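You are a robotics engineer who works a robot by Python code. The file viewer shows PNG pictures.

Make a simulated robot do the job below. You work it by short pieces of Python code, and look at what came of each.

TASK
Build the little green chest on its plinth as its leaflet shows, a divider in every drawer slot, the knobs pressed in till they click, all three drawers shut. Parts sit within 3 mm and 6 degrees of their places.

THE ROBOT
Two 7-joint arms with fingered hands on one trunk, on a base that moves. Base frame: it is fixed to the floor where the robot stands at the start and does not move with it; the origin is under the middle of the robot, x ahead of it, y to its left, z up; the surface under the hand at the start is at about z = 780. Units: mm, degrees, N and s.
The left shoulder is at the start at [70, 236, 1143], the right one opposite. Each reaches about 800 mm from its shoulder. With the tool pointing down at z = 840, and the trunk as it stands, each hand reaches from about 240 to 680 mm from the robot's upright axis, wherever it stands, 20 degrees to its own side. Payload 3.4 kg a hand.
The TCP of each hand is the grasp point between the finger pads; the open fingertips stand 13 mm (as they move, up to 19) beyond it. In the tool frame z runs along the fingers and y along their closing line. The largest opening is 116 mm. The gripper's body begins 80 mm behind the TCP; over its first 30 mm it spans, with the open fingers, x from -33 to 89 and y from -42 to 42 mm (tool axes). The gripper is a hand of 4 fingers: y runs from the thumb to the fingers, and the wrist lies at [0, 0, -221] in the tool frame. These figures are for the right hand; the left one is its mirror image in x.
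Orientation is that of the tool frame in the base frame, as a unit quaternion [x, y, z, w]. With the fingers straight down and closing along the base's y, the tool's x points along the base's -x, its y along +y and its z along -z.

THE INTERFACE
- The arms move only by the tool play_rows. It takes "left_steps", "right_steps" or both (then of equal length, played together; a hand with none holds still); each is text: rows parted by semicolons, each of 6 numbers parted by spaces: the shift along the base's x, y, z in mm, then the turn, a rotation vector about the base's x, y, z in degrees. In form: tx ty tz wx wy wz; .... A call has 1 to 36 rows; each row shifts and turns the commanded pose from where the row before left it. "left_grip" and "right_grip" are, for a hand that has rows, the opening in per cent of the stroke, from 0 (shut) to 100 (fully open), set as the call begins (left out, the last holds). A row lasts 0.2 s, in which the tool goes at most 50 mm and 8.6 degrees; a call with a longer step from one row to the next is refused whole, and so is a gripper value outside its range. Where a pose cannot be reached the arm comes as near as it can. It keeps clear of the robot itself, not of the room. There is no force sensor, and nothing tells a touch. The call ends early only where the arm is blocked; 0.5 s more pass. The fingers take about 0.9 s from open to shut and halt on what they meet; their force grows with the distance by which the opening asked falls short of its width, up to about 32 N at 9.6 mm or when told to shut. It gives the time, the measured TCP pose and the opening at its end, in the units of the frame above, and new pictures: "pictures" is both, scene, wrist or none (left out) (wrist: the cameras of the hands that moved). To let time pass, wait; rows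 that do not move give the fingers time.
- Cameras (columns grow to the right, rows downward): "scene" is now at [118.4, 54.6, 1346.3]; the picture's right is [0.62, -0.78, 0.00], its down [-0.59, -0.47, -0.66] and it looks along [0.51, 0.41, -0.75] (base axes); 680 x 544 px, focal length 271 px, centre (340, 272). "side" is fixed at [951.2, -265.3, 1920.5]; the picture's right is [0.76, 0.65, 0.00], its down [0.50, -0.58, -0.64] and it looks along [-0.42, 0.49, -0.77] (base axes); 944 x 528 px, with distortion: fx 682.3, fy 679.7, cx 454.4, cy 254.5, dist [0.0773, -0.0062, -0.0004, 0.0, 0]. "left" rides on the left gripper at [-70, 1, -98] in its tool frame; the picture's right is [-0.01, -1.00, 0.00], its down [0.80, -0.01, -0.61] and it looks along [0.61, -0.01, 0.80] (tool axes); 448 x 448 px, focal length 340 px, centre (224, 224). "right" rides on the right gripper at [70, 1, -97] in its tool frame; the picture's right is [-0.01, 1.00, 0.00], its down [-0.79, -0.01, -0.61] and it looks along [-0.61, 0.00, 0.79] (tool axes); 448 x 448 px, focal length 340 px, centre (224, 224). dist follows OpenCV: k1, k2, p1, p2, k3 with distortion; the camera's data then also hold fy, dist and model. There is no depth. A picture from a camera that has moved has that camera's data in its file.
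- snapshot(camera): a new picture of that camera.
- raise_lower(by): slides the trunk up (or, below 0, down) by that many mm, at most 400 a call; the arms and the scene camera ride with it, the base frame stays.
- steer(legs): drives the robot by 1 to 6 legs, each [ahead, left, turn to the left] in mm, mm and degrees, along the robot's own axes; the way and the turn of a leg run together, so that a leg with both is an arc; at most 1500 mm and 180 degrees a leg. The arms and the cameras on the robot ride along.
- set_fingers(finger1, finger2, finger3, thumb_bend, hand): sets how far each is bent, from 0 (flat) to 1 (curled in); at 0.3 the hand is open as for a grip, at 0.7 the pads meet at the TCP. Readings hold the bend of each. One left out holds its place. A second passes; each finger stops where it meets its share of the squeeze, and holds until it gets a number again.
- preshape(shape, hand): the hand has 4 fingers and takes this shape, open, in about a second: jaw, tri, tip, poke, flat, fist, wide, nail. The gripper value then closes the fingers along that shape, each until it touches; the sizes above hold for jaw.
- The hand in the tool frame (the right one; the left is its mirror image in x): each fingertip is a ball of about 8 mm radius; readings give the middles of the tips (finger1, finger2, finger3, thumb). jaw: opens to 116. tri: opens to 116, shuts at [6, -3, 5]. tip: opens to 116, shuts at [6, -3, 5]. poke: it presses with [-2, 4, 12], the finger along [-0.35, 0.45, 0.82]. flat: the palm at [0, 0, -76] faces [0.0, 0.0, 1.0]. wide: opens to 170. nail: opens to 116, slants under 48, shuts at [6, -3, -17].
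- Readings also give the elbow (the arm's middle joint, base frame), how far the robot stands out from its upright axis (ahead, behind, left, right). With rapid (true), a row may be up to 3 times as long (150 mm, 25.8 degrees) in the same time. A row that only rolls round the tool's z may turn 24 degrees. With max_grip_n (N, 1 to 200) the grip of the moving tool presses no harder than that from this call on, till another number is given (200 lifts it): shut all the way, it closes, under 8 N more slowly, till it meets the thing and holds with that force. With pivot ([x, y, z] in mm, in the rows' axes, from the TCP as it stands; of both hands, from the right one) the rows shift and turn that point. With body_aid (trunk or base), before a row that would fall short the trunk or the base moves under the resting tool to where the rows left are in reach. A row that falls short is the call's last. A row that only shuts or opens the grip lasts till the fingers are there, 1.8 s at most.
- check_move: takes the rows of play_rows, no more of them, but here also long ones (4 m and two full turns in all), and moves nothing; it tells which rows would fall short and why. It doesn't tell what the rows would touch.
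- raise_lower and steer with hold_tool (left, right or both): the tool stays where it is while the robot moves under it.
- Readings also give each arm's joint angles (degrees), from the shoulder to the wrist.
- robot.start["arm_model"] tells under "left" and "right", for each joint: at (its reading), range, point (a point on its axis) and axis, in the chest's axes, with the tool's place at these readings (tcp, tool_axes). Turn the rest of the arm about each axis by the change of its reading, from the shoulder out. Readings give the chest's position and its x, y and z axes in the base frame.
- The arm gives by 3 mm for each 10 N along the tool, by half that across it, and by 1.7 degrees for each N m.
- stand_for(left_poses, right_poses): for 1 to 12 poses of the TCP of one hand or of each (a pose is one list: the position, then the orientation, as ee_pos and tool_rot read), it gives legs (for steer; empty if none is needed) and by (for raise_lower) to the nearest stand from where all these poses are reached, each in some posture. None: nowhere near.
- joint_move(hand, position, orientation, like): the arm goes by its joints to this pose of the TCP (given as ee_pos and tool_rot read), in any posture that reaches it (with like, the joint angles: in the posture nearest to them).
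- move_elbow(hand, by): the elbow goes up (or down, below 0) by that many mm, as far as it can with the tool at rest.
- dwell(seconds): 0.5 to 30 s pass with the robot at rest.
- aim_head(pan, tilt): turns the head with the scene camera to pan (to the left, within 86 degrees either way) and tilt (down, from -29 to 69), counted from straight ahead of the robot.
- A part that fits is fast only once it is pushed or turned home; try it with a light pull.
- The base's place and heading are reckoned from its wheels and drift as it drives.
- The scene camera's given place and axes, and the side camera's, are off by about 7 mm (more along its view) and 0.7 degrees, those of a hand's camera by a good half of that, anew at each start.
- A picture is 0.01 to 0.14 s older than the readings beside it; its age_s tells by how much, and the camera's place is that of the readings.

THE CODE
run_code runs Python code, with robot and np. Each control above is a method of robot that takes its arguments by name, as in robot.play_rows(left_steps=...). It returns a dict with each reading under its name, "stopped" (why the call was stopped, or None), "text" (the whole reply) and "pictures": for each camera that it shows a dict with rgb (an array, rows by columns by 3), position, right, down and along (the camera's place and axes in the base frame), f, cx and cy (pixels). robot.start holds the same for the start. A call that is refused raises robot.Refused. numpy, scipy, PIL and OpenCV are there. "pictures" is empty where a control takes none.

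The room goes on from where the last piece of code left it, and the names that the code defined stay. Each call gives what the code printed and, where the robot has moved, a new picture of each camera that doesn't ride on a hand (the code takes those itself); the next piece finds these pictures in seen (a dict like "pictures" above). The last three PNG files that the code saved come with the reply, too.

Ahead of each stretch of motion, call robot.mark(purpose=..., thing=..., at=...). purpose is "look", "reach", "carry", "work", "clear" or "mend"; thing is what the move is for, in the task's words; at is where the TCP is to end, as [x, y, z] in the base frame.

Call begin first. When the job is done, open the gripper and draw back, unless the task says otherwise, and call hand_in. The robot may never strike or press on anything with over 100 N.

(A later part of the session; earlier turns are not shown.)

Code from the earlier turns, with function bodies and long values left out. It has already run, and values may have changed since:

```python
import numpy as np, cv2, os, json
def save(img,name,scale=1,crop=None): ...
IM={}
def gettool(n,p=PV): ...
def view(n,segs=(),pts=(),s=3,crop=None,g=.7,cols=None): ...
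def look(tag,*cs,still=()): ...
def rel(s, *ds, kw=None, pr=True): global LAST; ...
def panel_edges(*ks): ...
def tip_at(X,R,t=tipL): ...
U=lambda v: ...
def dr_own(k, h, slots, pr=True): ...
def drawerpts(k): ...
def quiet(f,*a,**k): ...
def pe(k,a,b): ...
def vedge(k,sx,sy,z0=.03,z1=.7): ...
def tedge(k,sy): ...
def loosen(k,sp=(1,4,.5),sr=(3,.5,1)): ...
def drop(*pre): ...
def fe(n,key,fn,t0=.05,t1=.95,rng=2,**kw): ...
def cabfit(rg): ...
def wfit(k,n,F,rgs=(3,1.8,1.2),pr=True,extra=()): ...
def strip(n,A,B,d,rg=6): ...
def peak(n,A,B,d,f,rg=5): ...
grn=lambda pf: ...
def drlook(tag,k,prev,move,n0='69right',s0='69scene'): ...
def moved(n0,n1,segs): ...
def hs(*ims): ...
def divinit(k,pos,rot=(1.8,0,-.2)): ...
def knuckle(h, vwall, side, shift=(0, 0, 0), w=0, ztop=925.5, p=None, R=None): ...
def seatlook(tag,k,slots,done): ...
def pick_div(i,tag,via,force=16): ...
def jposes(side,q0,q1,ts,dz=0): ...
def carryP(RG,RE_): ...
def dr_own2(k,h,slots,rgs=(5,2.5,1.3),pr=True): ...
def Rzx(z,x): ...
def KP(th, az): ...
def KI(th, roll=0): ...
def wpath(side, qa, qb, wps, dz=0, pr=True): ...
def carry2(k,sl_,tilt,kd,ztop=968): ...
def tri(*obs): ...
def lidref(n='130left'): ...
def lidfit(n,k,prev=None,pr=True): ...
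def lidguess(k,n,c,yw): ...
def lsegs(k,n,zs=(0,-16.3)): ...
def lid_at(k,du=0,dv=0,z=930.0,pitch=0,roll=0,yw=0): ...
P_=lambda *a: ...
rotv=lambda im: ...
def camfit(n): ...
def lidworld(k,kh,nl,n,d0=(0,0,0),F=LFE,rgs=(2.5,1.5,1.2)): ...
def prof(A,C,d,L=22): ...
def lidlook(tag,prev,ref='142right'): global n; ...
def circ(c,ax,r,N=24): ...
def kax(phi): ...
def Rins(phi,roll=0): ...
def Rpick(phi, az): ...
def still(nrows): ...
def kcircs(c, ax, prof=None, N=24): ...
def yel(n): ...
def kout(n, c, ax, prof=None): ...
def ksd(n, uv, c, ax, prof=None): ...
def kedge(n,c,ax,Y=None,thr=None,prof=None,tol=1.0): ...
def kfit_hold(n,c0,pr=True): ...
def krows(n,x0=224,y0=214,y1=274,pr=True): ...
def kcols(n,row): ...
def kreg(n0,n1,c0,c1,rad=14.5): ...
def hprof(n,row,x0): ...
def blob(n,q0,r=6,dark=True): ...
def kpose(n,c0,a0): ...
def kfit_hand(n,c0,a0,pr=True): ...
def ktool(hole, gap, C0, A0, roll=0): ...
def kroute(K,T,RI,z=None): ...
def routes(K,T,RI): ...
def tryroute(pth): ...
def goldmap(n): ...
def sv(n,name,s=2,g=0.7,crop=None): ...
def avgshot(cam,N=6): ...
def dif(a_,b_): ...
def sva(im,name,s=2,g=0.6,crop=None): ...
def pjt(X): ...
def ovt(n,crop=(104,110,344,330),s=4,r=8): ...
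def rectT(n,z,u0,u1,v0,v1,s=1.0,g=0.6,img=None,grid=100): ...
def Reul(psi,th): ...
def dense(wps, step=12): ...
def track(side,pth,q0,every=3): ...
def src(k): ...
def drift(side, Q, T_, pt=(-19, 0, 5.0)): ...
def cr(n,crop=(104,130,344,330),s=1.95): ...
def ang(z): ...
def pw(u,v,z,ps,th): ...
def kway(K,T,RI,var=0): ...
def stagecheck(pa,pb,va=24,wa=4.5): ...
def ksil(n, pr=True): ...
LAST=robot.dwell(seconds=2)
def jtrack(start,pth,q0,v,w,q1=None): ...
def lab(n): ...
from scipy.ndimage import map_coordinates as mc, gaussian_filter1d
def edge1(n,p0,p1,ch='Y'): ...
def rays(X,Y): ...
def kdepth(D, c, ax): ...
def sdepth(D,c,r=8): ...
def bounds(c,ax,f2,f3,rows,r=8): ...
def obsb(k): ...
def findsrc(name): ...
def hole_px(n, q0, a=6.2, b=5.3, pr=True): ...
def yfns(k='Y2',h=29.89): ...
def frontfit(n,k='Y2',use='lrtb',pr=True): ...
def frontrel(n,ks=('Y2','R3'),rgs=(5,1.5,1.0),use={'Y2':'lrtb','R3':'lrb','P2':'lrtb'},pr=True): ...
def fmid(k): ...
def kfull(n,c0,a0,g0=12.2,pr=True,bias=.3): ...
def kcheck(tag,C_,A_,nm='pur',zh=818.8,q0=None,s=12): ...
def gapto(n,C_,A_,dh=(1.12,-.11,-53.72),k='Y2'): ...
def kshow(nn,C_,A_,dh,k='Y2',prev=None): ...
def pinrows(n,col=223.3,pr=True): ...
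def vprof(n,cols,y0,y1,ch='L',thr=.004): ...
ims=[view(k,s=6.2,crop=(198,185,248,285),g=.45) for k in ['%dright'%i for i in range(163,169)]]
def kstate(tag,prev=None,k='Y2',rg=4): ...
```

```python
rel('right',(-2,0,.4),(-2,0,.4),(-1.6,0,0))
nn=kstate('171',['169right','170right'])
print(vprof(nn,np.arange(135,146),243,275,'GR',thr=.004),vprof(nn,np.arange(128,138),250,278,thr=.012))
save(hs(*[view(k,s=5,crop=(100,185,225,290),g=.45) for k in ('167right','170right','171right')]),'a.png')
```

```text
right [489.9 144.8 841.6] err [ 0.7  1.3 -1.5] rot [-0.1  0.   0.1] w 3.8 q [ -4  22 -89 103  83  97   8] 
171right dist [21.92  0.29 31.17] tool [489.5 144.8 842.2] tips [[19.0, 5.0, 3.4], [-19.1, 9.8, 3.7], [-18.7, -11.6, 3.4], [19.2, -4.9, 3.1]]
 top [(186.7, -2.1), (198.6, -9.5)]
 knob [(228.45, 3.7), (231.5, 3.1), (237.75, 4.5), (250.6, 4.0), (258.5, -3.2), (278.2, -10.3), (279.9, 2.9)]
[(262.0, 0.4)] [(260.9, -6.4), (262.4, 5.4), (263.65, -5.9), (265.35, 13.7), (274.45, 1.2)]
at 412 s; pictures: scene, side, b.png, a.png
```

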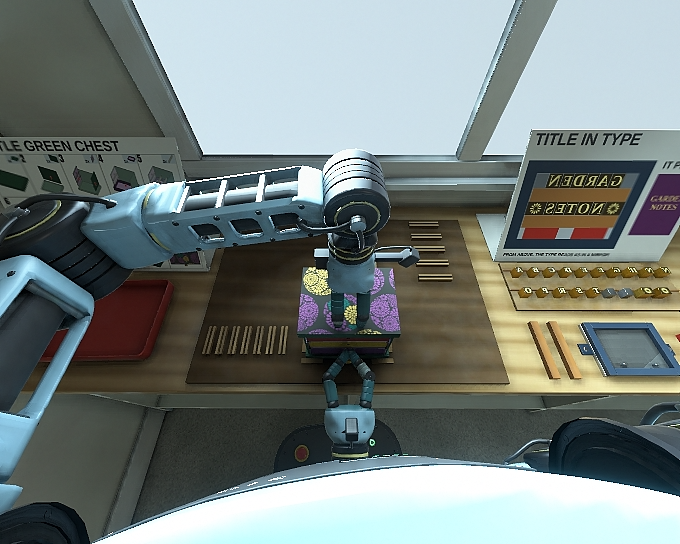

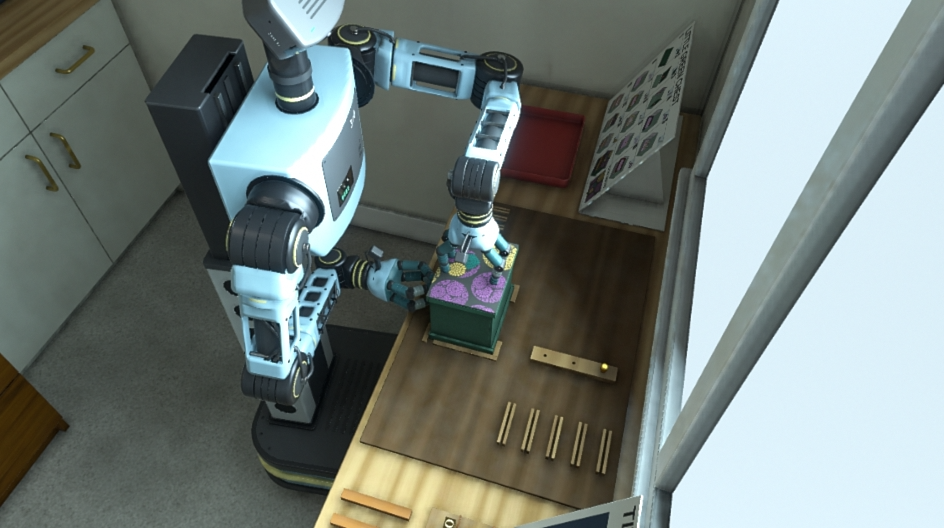

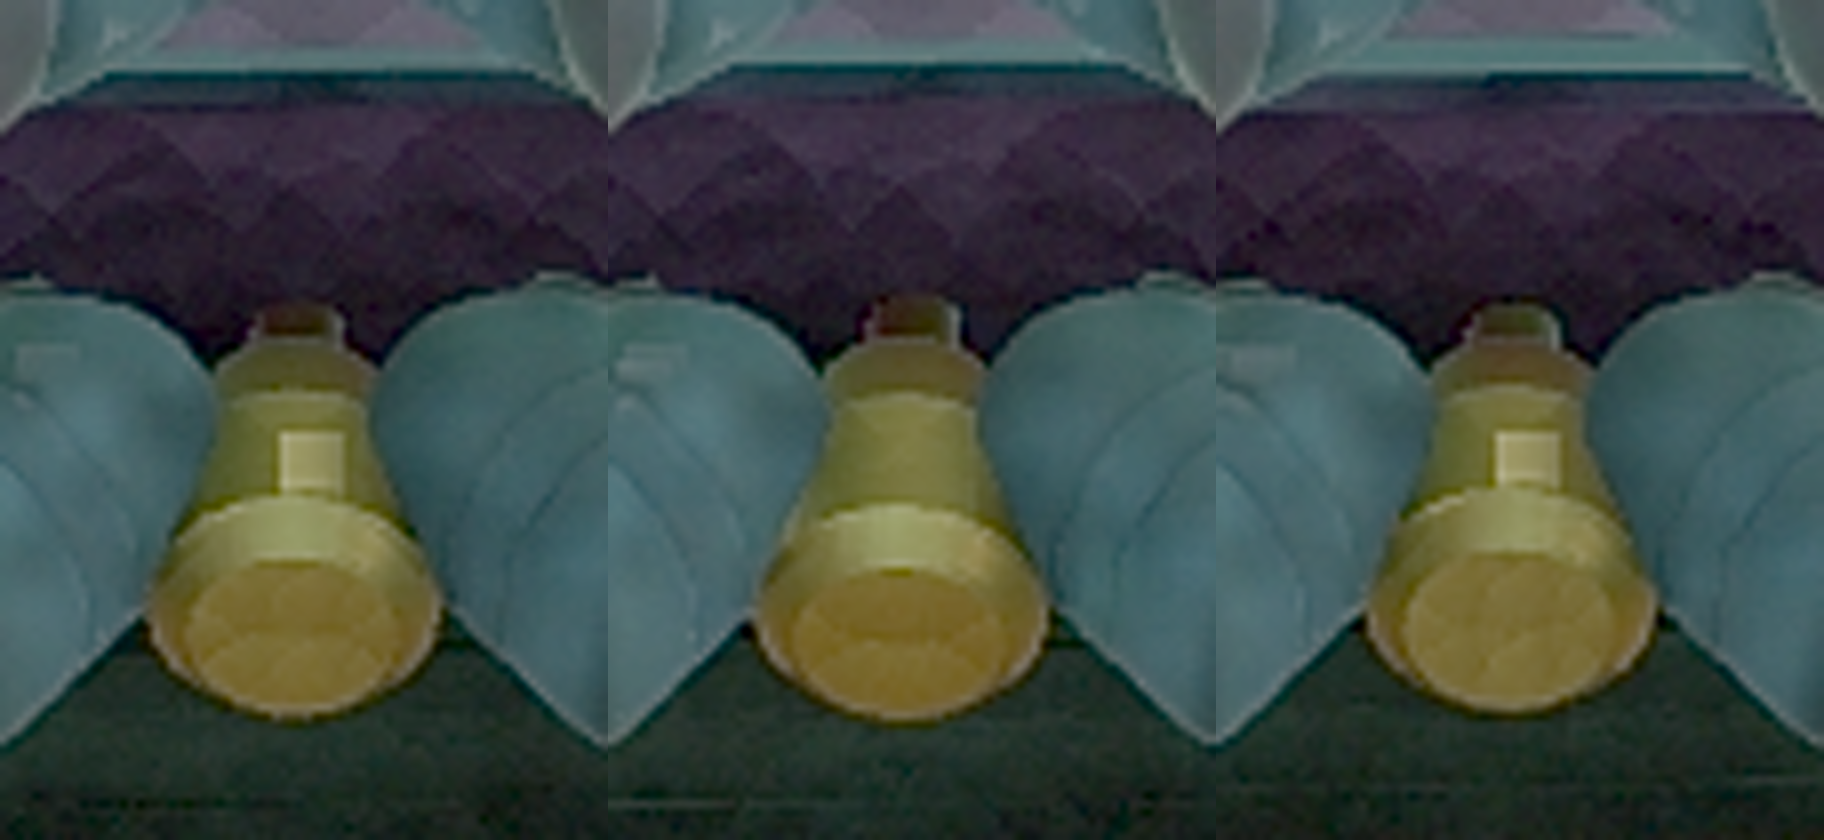

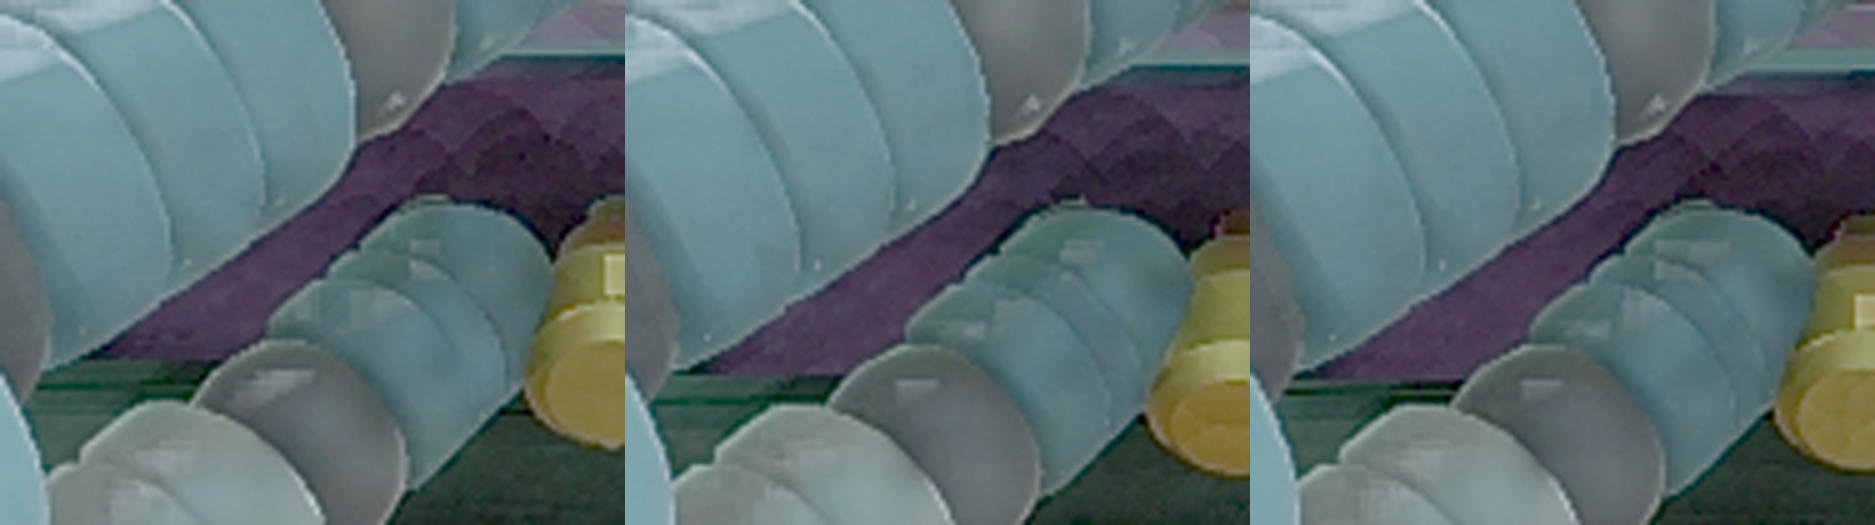

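```python
rel('right',(-1.3,0,0),(-1.2,0,0))
nn=kstate('172',['170right','171right'])
save(hs(*[view(k,s=5,crop=(100,185,225,290),g=.45) for k in ('170right','171right','172right')]),'a.png')
```

```text
right [486.4 143.6 841.8] err [-0.2  0.1 -1.3] rot [-0.1  0.   0.1] w 3.8 q [ -4  22 -89 103  83  97   8] 
172right dist [24.46  0.64 31.39] tool [486.5 144.1 841.7] tips [[19.0, 5.0, 3.4], [-19.1, 9.8, 3.7], [-18.7, -11.6, 3.4], [19.2, -4.9, 3.1]]
 top [(190.55, 2.5), (197.85, -6.3), (200.55, 2.3), (202.5, -2.3)]
 knob [(227.45, 5.2), (237.75, 4.3), (251.2, 3.9), (258.65, -2.6), (278.2, -10.5)]
at 414 s; pictures: scene, side, b.png, a.png
```

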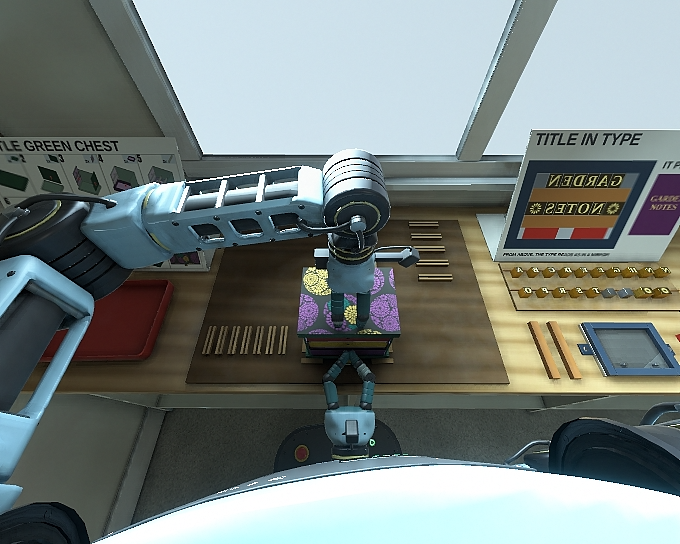

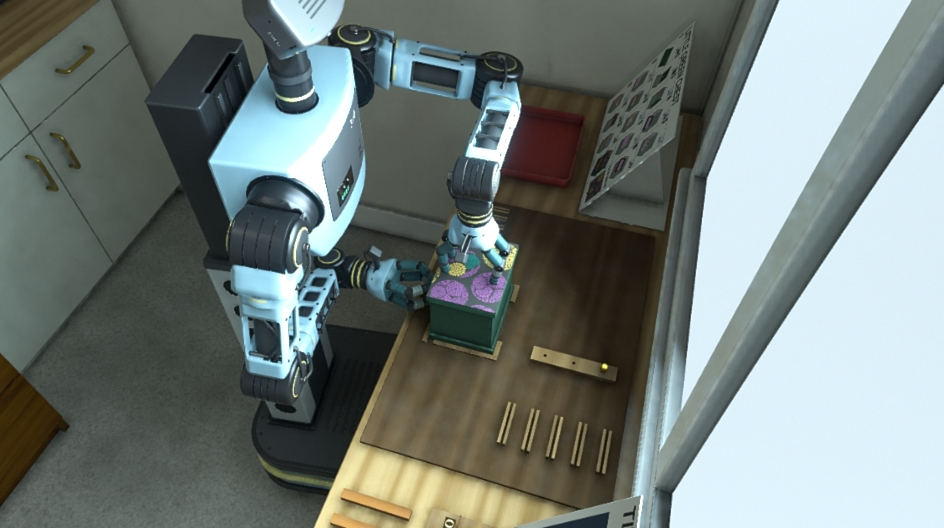

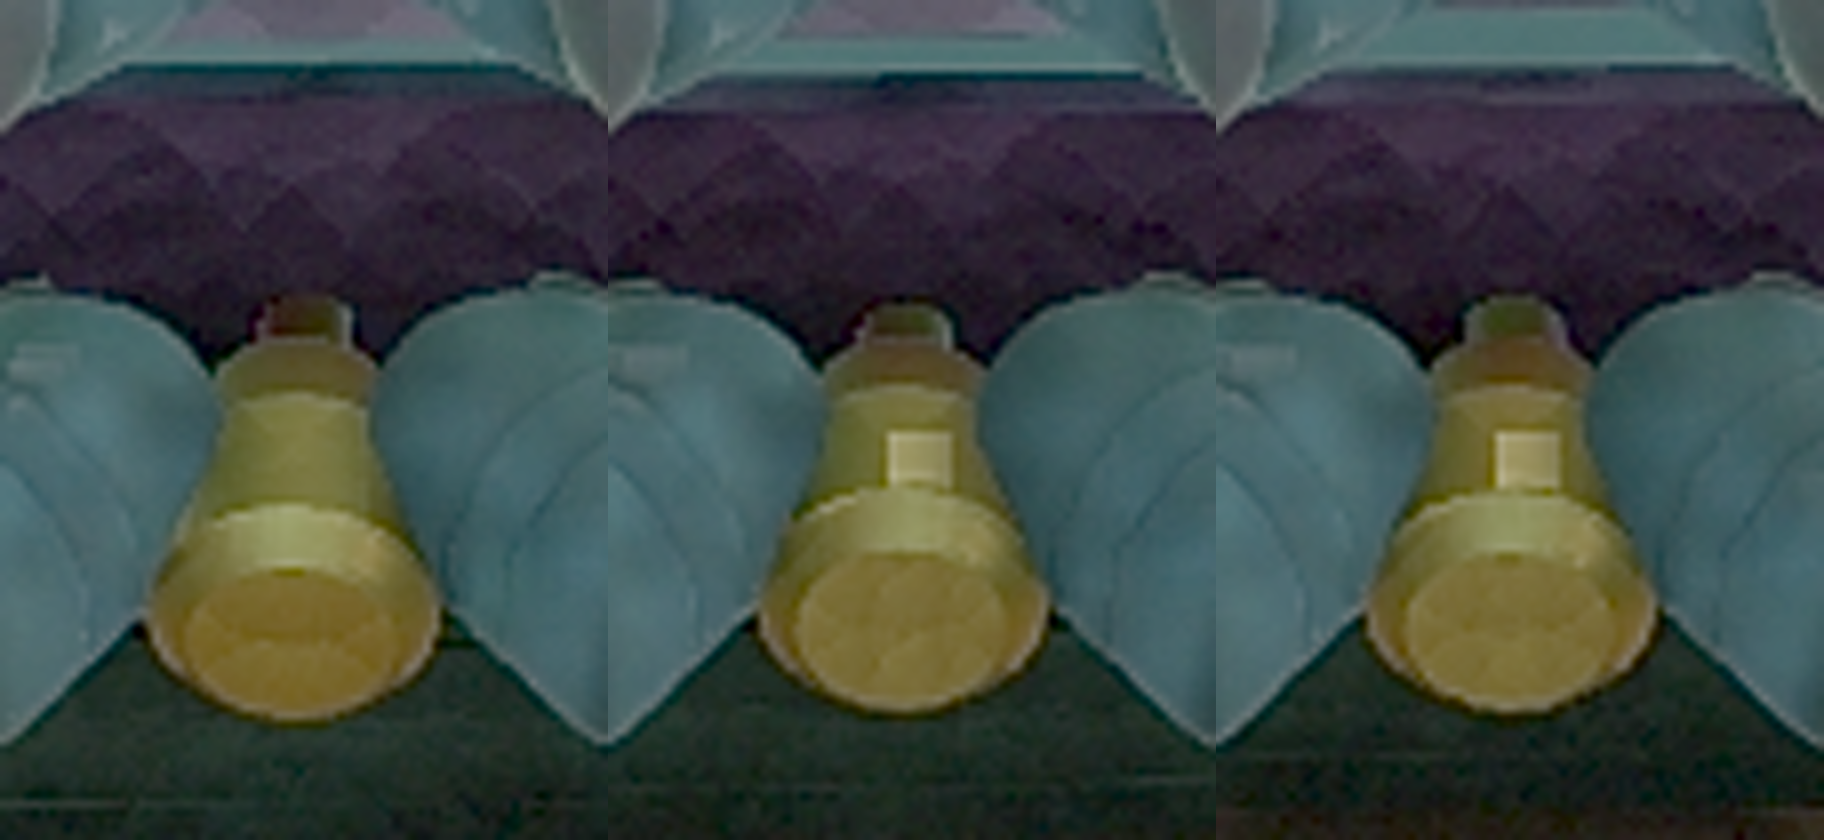

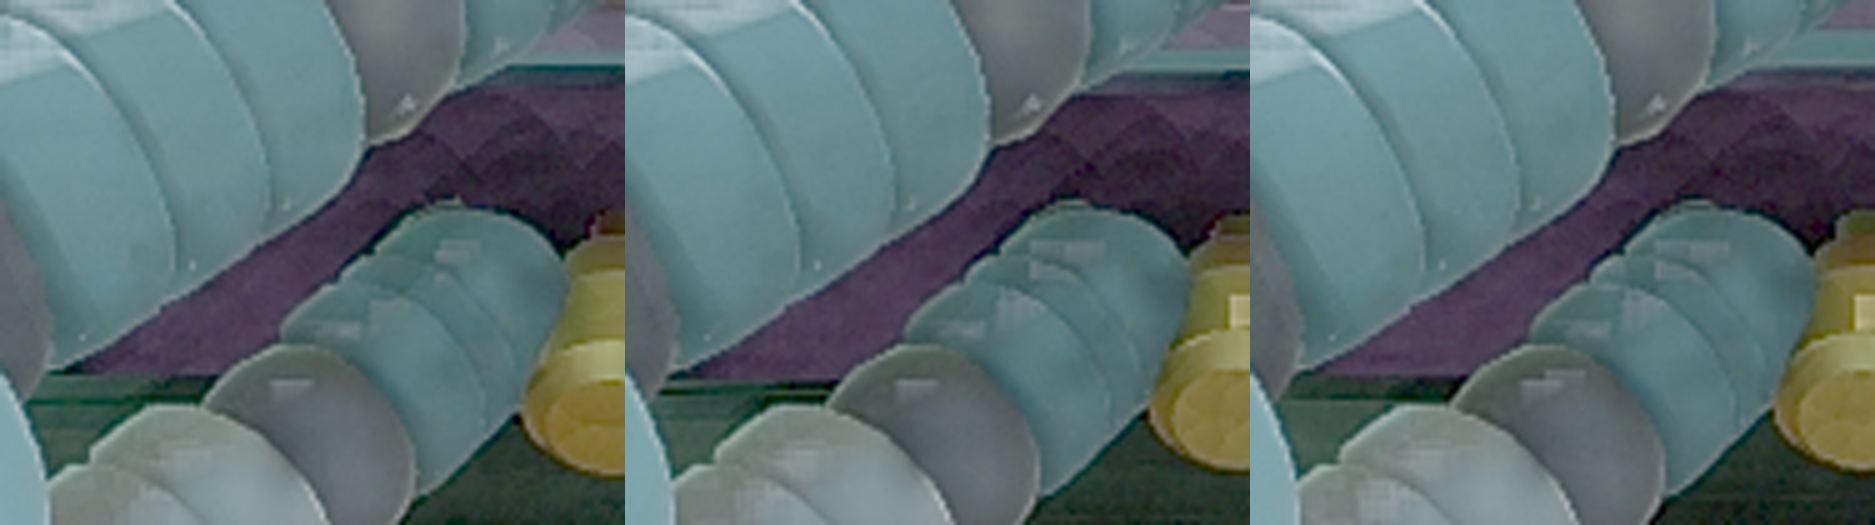

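```python
rel('right',(0,0,0),(0,0,0),(0,0,0),kw=dict(max_grip_n=3))
nn=kstate('173',['172right'])
save(hs(view('172right',s=2.1,g=.5),view('173right',s=2.1,g=.5)),'a.png')
```

```text
right [486.  143.6 841.8] err [-0.7  0.1 -1.3] rot [-0.1  0.   0.1] w 3.7 q [ -4  22 -89 103  83  97   8] 
173right dist [24.73  0.82 31.25] tool [486.1 144.1 841.7] tips [[18.7, 7.0, 3.6], [-19.7, 10.8, 4.0], [-18.8, -13.0, 4.1], [19.0, -6.0, 4.2]]
 top [(190.4, 1.7), (197.4, -9.5), (199.15, 2.1), (200.1, 1.8)]
 knob [(226.35, 4.2), (236.6, 5.2), (249.6, 4.6), (257.45, -4.1), (277.25, -10.3)]
at 418 s; pictures: scene, side, b.png, a.png
```

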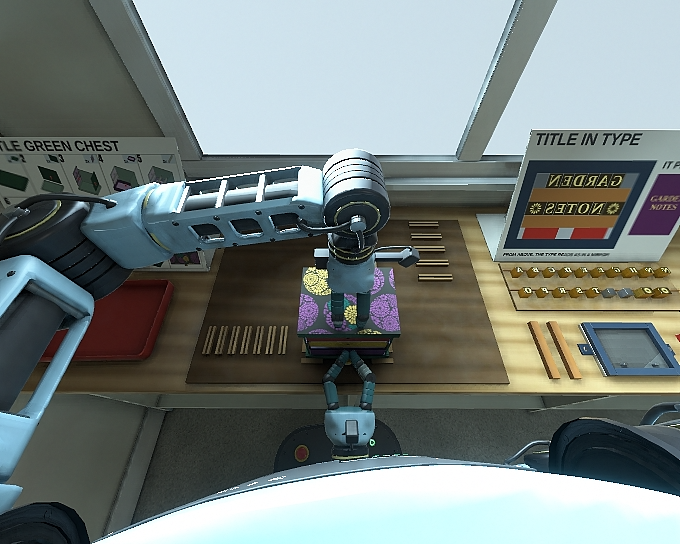

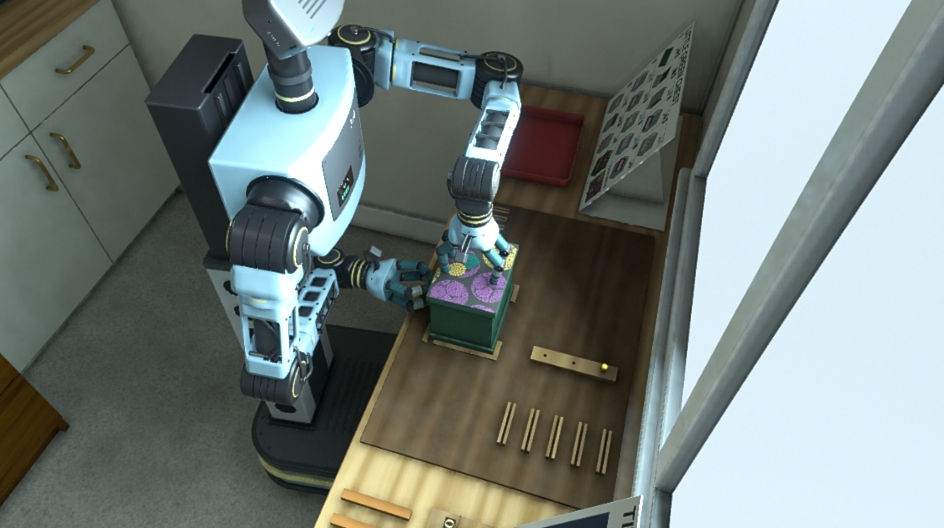

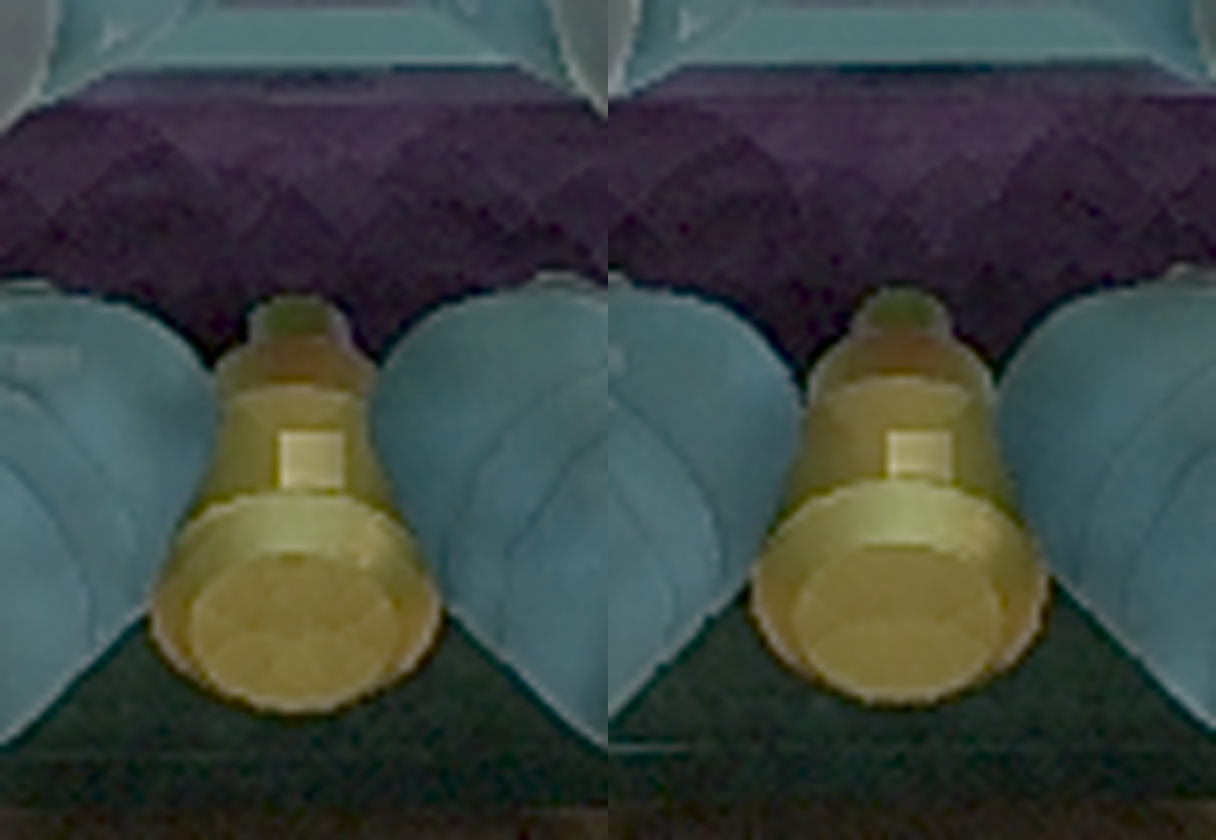

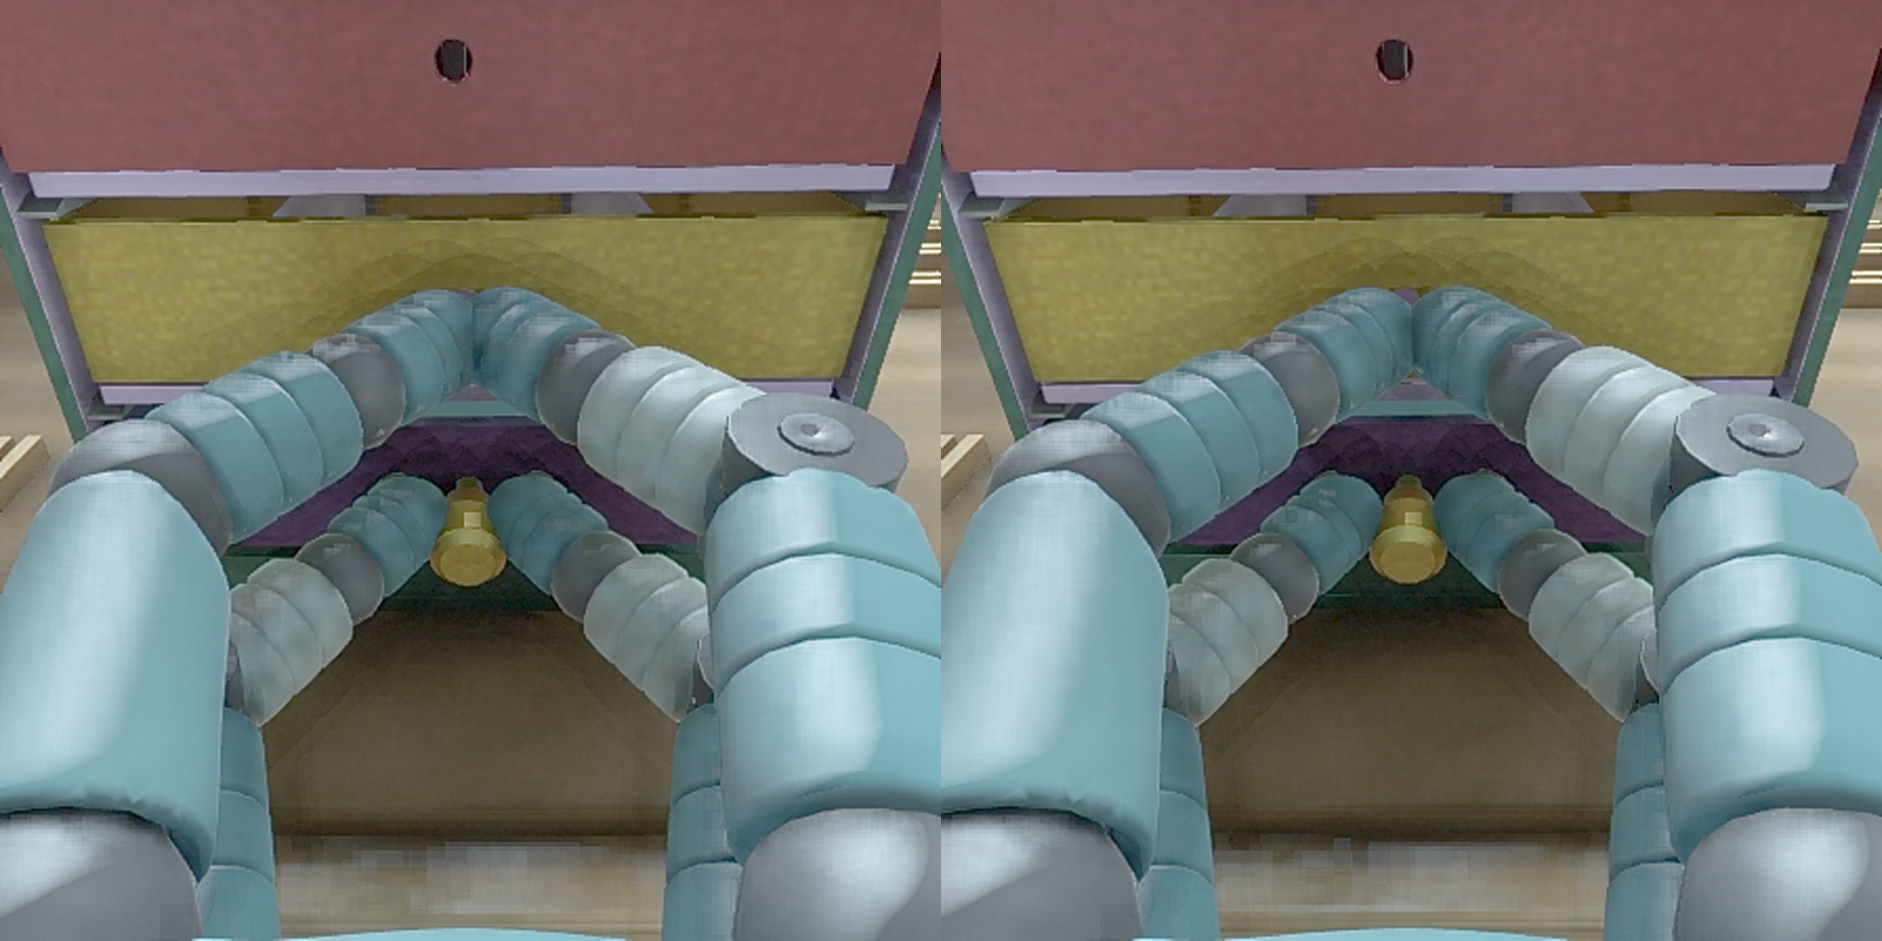

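```python
rel('right',(-1,0,0),(-1,0,0))
nn=kstate('174',['172right','173right'])
save(hs(view('173right',s=2.1,g=.5),view('174right',s=2.1,g=.5)),'a.png')
```

```text
right [485.3 147.  840.5] err [ 0.6  3.4 -2.6] rot [-0.1  0.   0.1] w 4.1 q [ -4  21 -89 102  83  98   8] 
174right dist [25.84 -0.22 31.43] tool [485.3 145.7 840.7] tips [[18.7, 7.0, 3.6], [-18.3, 12.6, 4.0], [-19.5, -14.3, 4.6], [19.0, -6.0, 4.2]]
 top [(188.45, 3.5), (196.4, -8.4), (198.2, 3.5)]
 knob [(225.35, 3.8), (236.55, 5.0), (249.6, 4.3), (257.5, -5.1), (275.05, 2.3), (276.6, -12.8), (280.4, 3.4), (281.7, -2.9)]
at 422 s; pictures: scene, side, b.png, a.png
```

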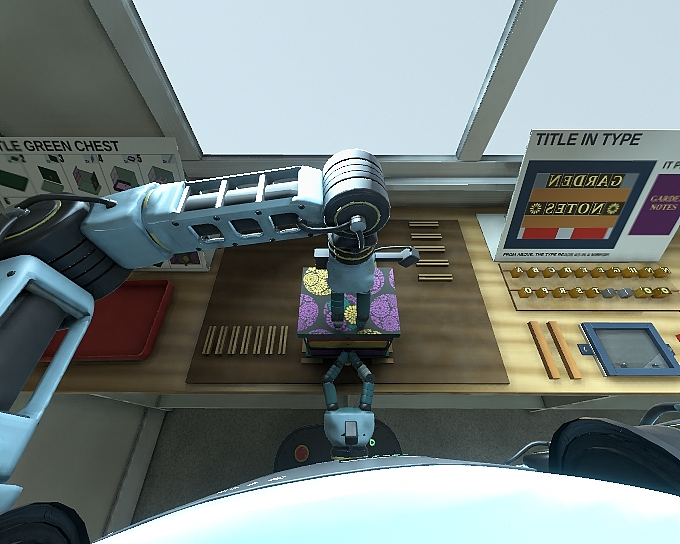

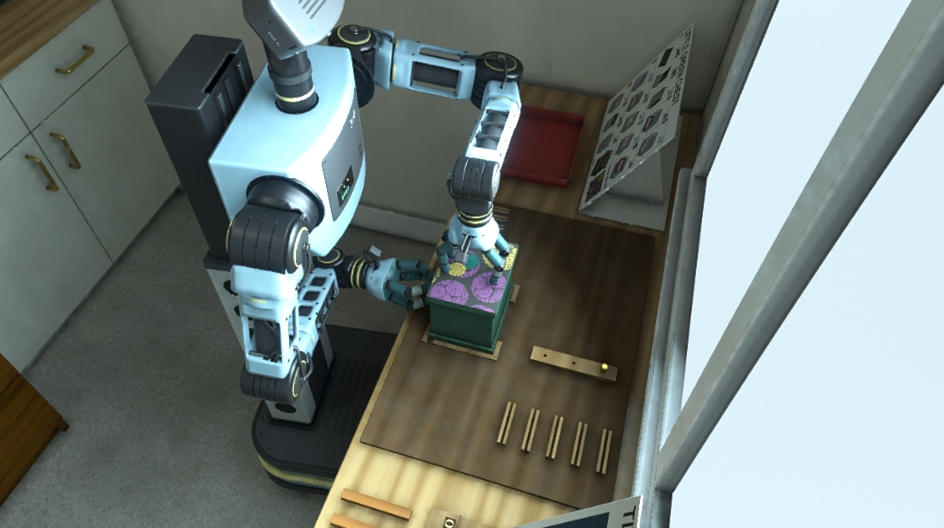

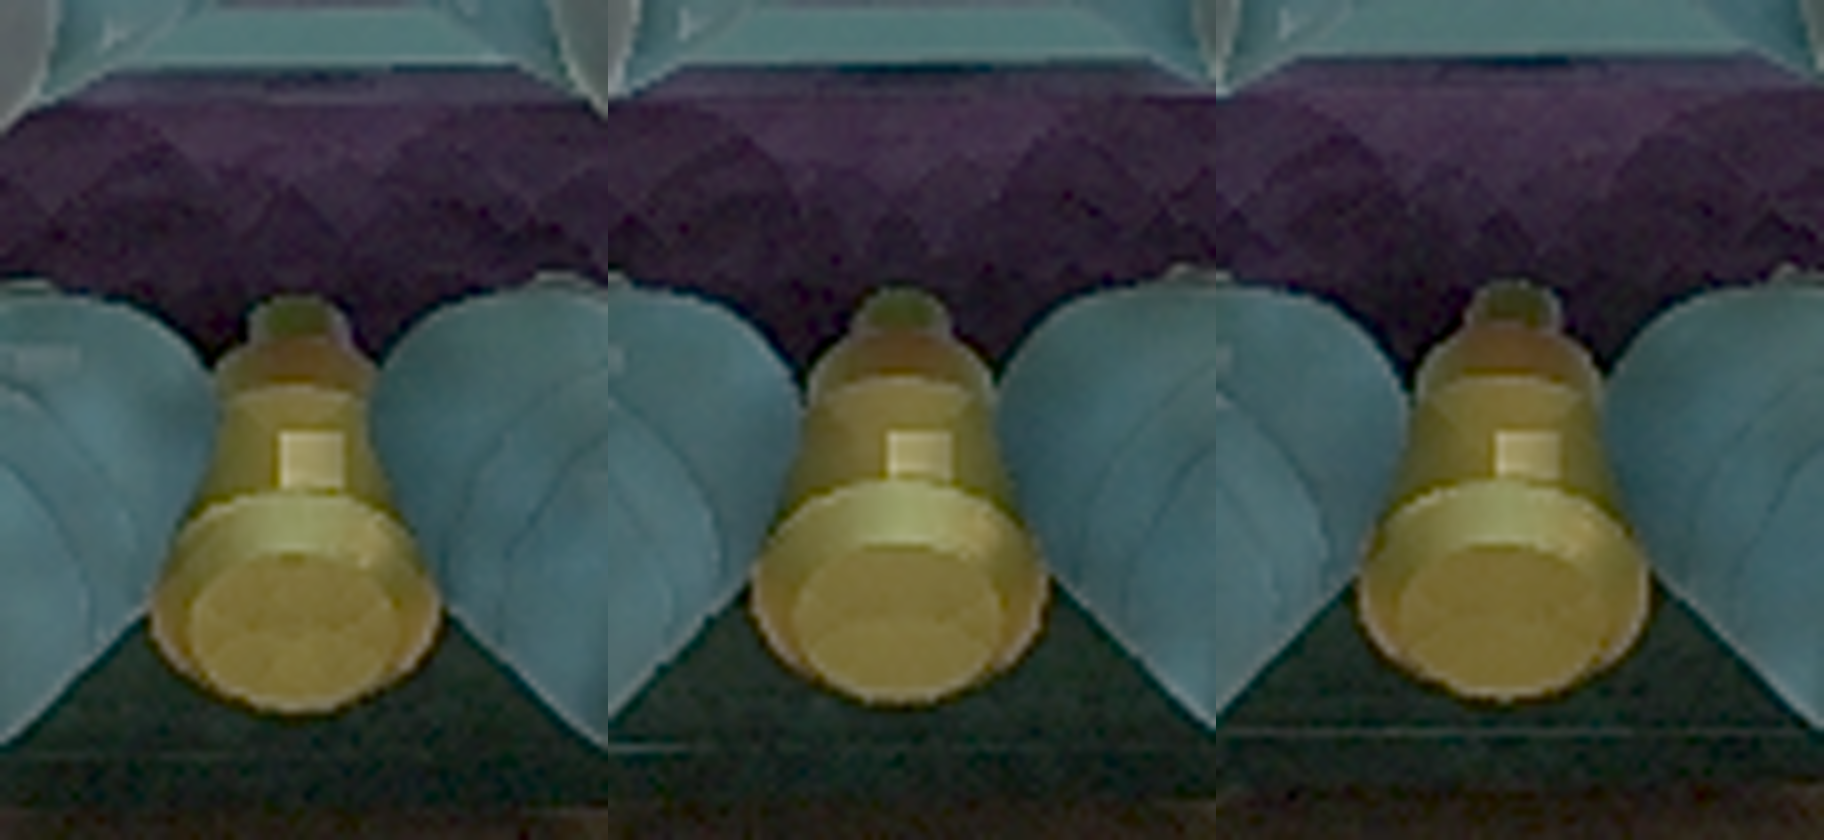

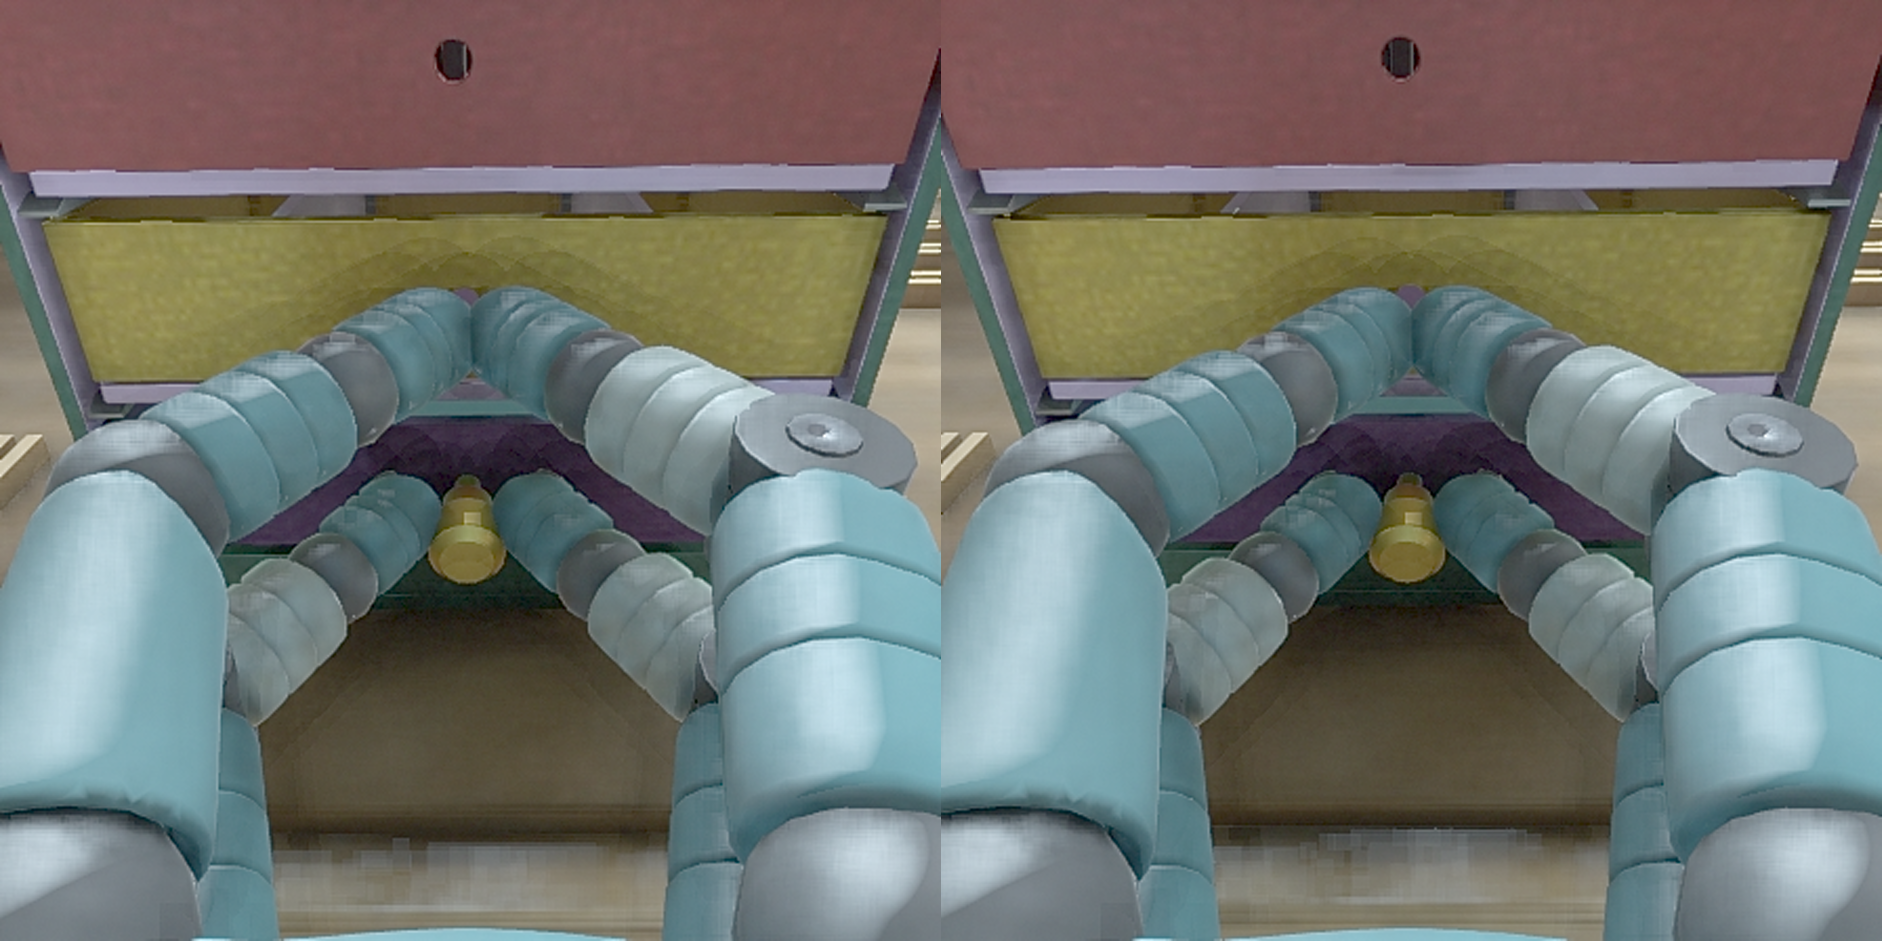

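```python
rel('right',(0,0,0),(0,0,0),(0,0,0),(0,0,0),(0,-.3,-.8),(0,-.3,-1),(0,0,-.7),kw=dict(max_grip_n=1))
nn=kstate('175',['173right','174right'],rg=6)
save(hs(view('174right',s=2.1,g=.5),view('175right',s=2.1,g=.5)),'a.png')
```

```text
right [485.9 144.5 839.7] err [ 1.2  1.6 -0.9] rot [-0.1  0.1  0.4] w 3.0 q [ -4  21 -89 102  83  98   9] 
175right dist [25.8   0.73 32.88] tool [485.5 144.1 840.2] tips [[19.1, 7.5, 4.1], [-18.3, 12.6, 4.0], [-18.8, -14.6, 5.6], [19.1, -6.5, 3.6]]
 top [(192.75, -8.2), (196.15, 3.6)]
 knob [(229.3, 3.0), (237.45, 3.9), (259.75, -2.2), (277.0, -9.1)]
at 426 s; pictures: scene, side, b.png, a.png
```

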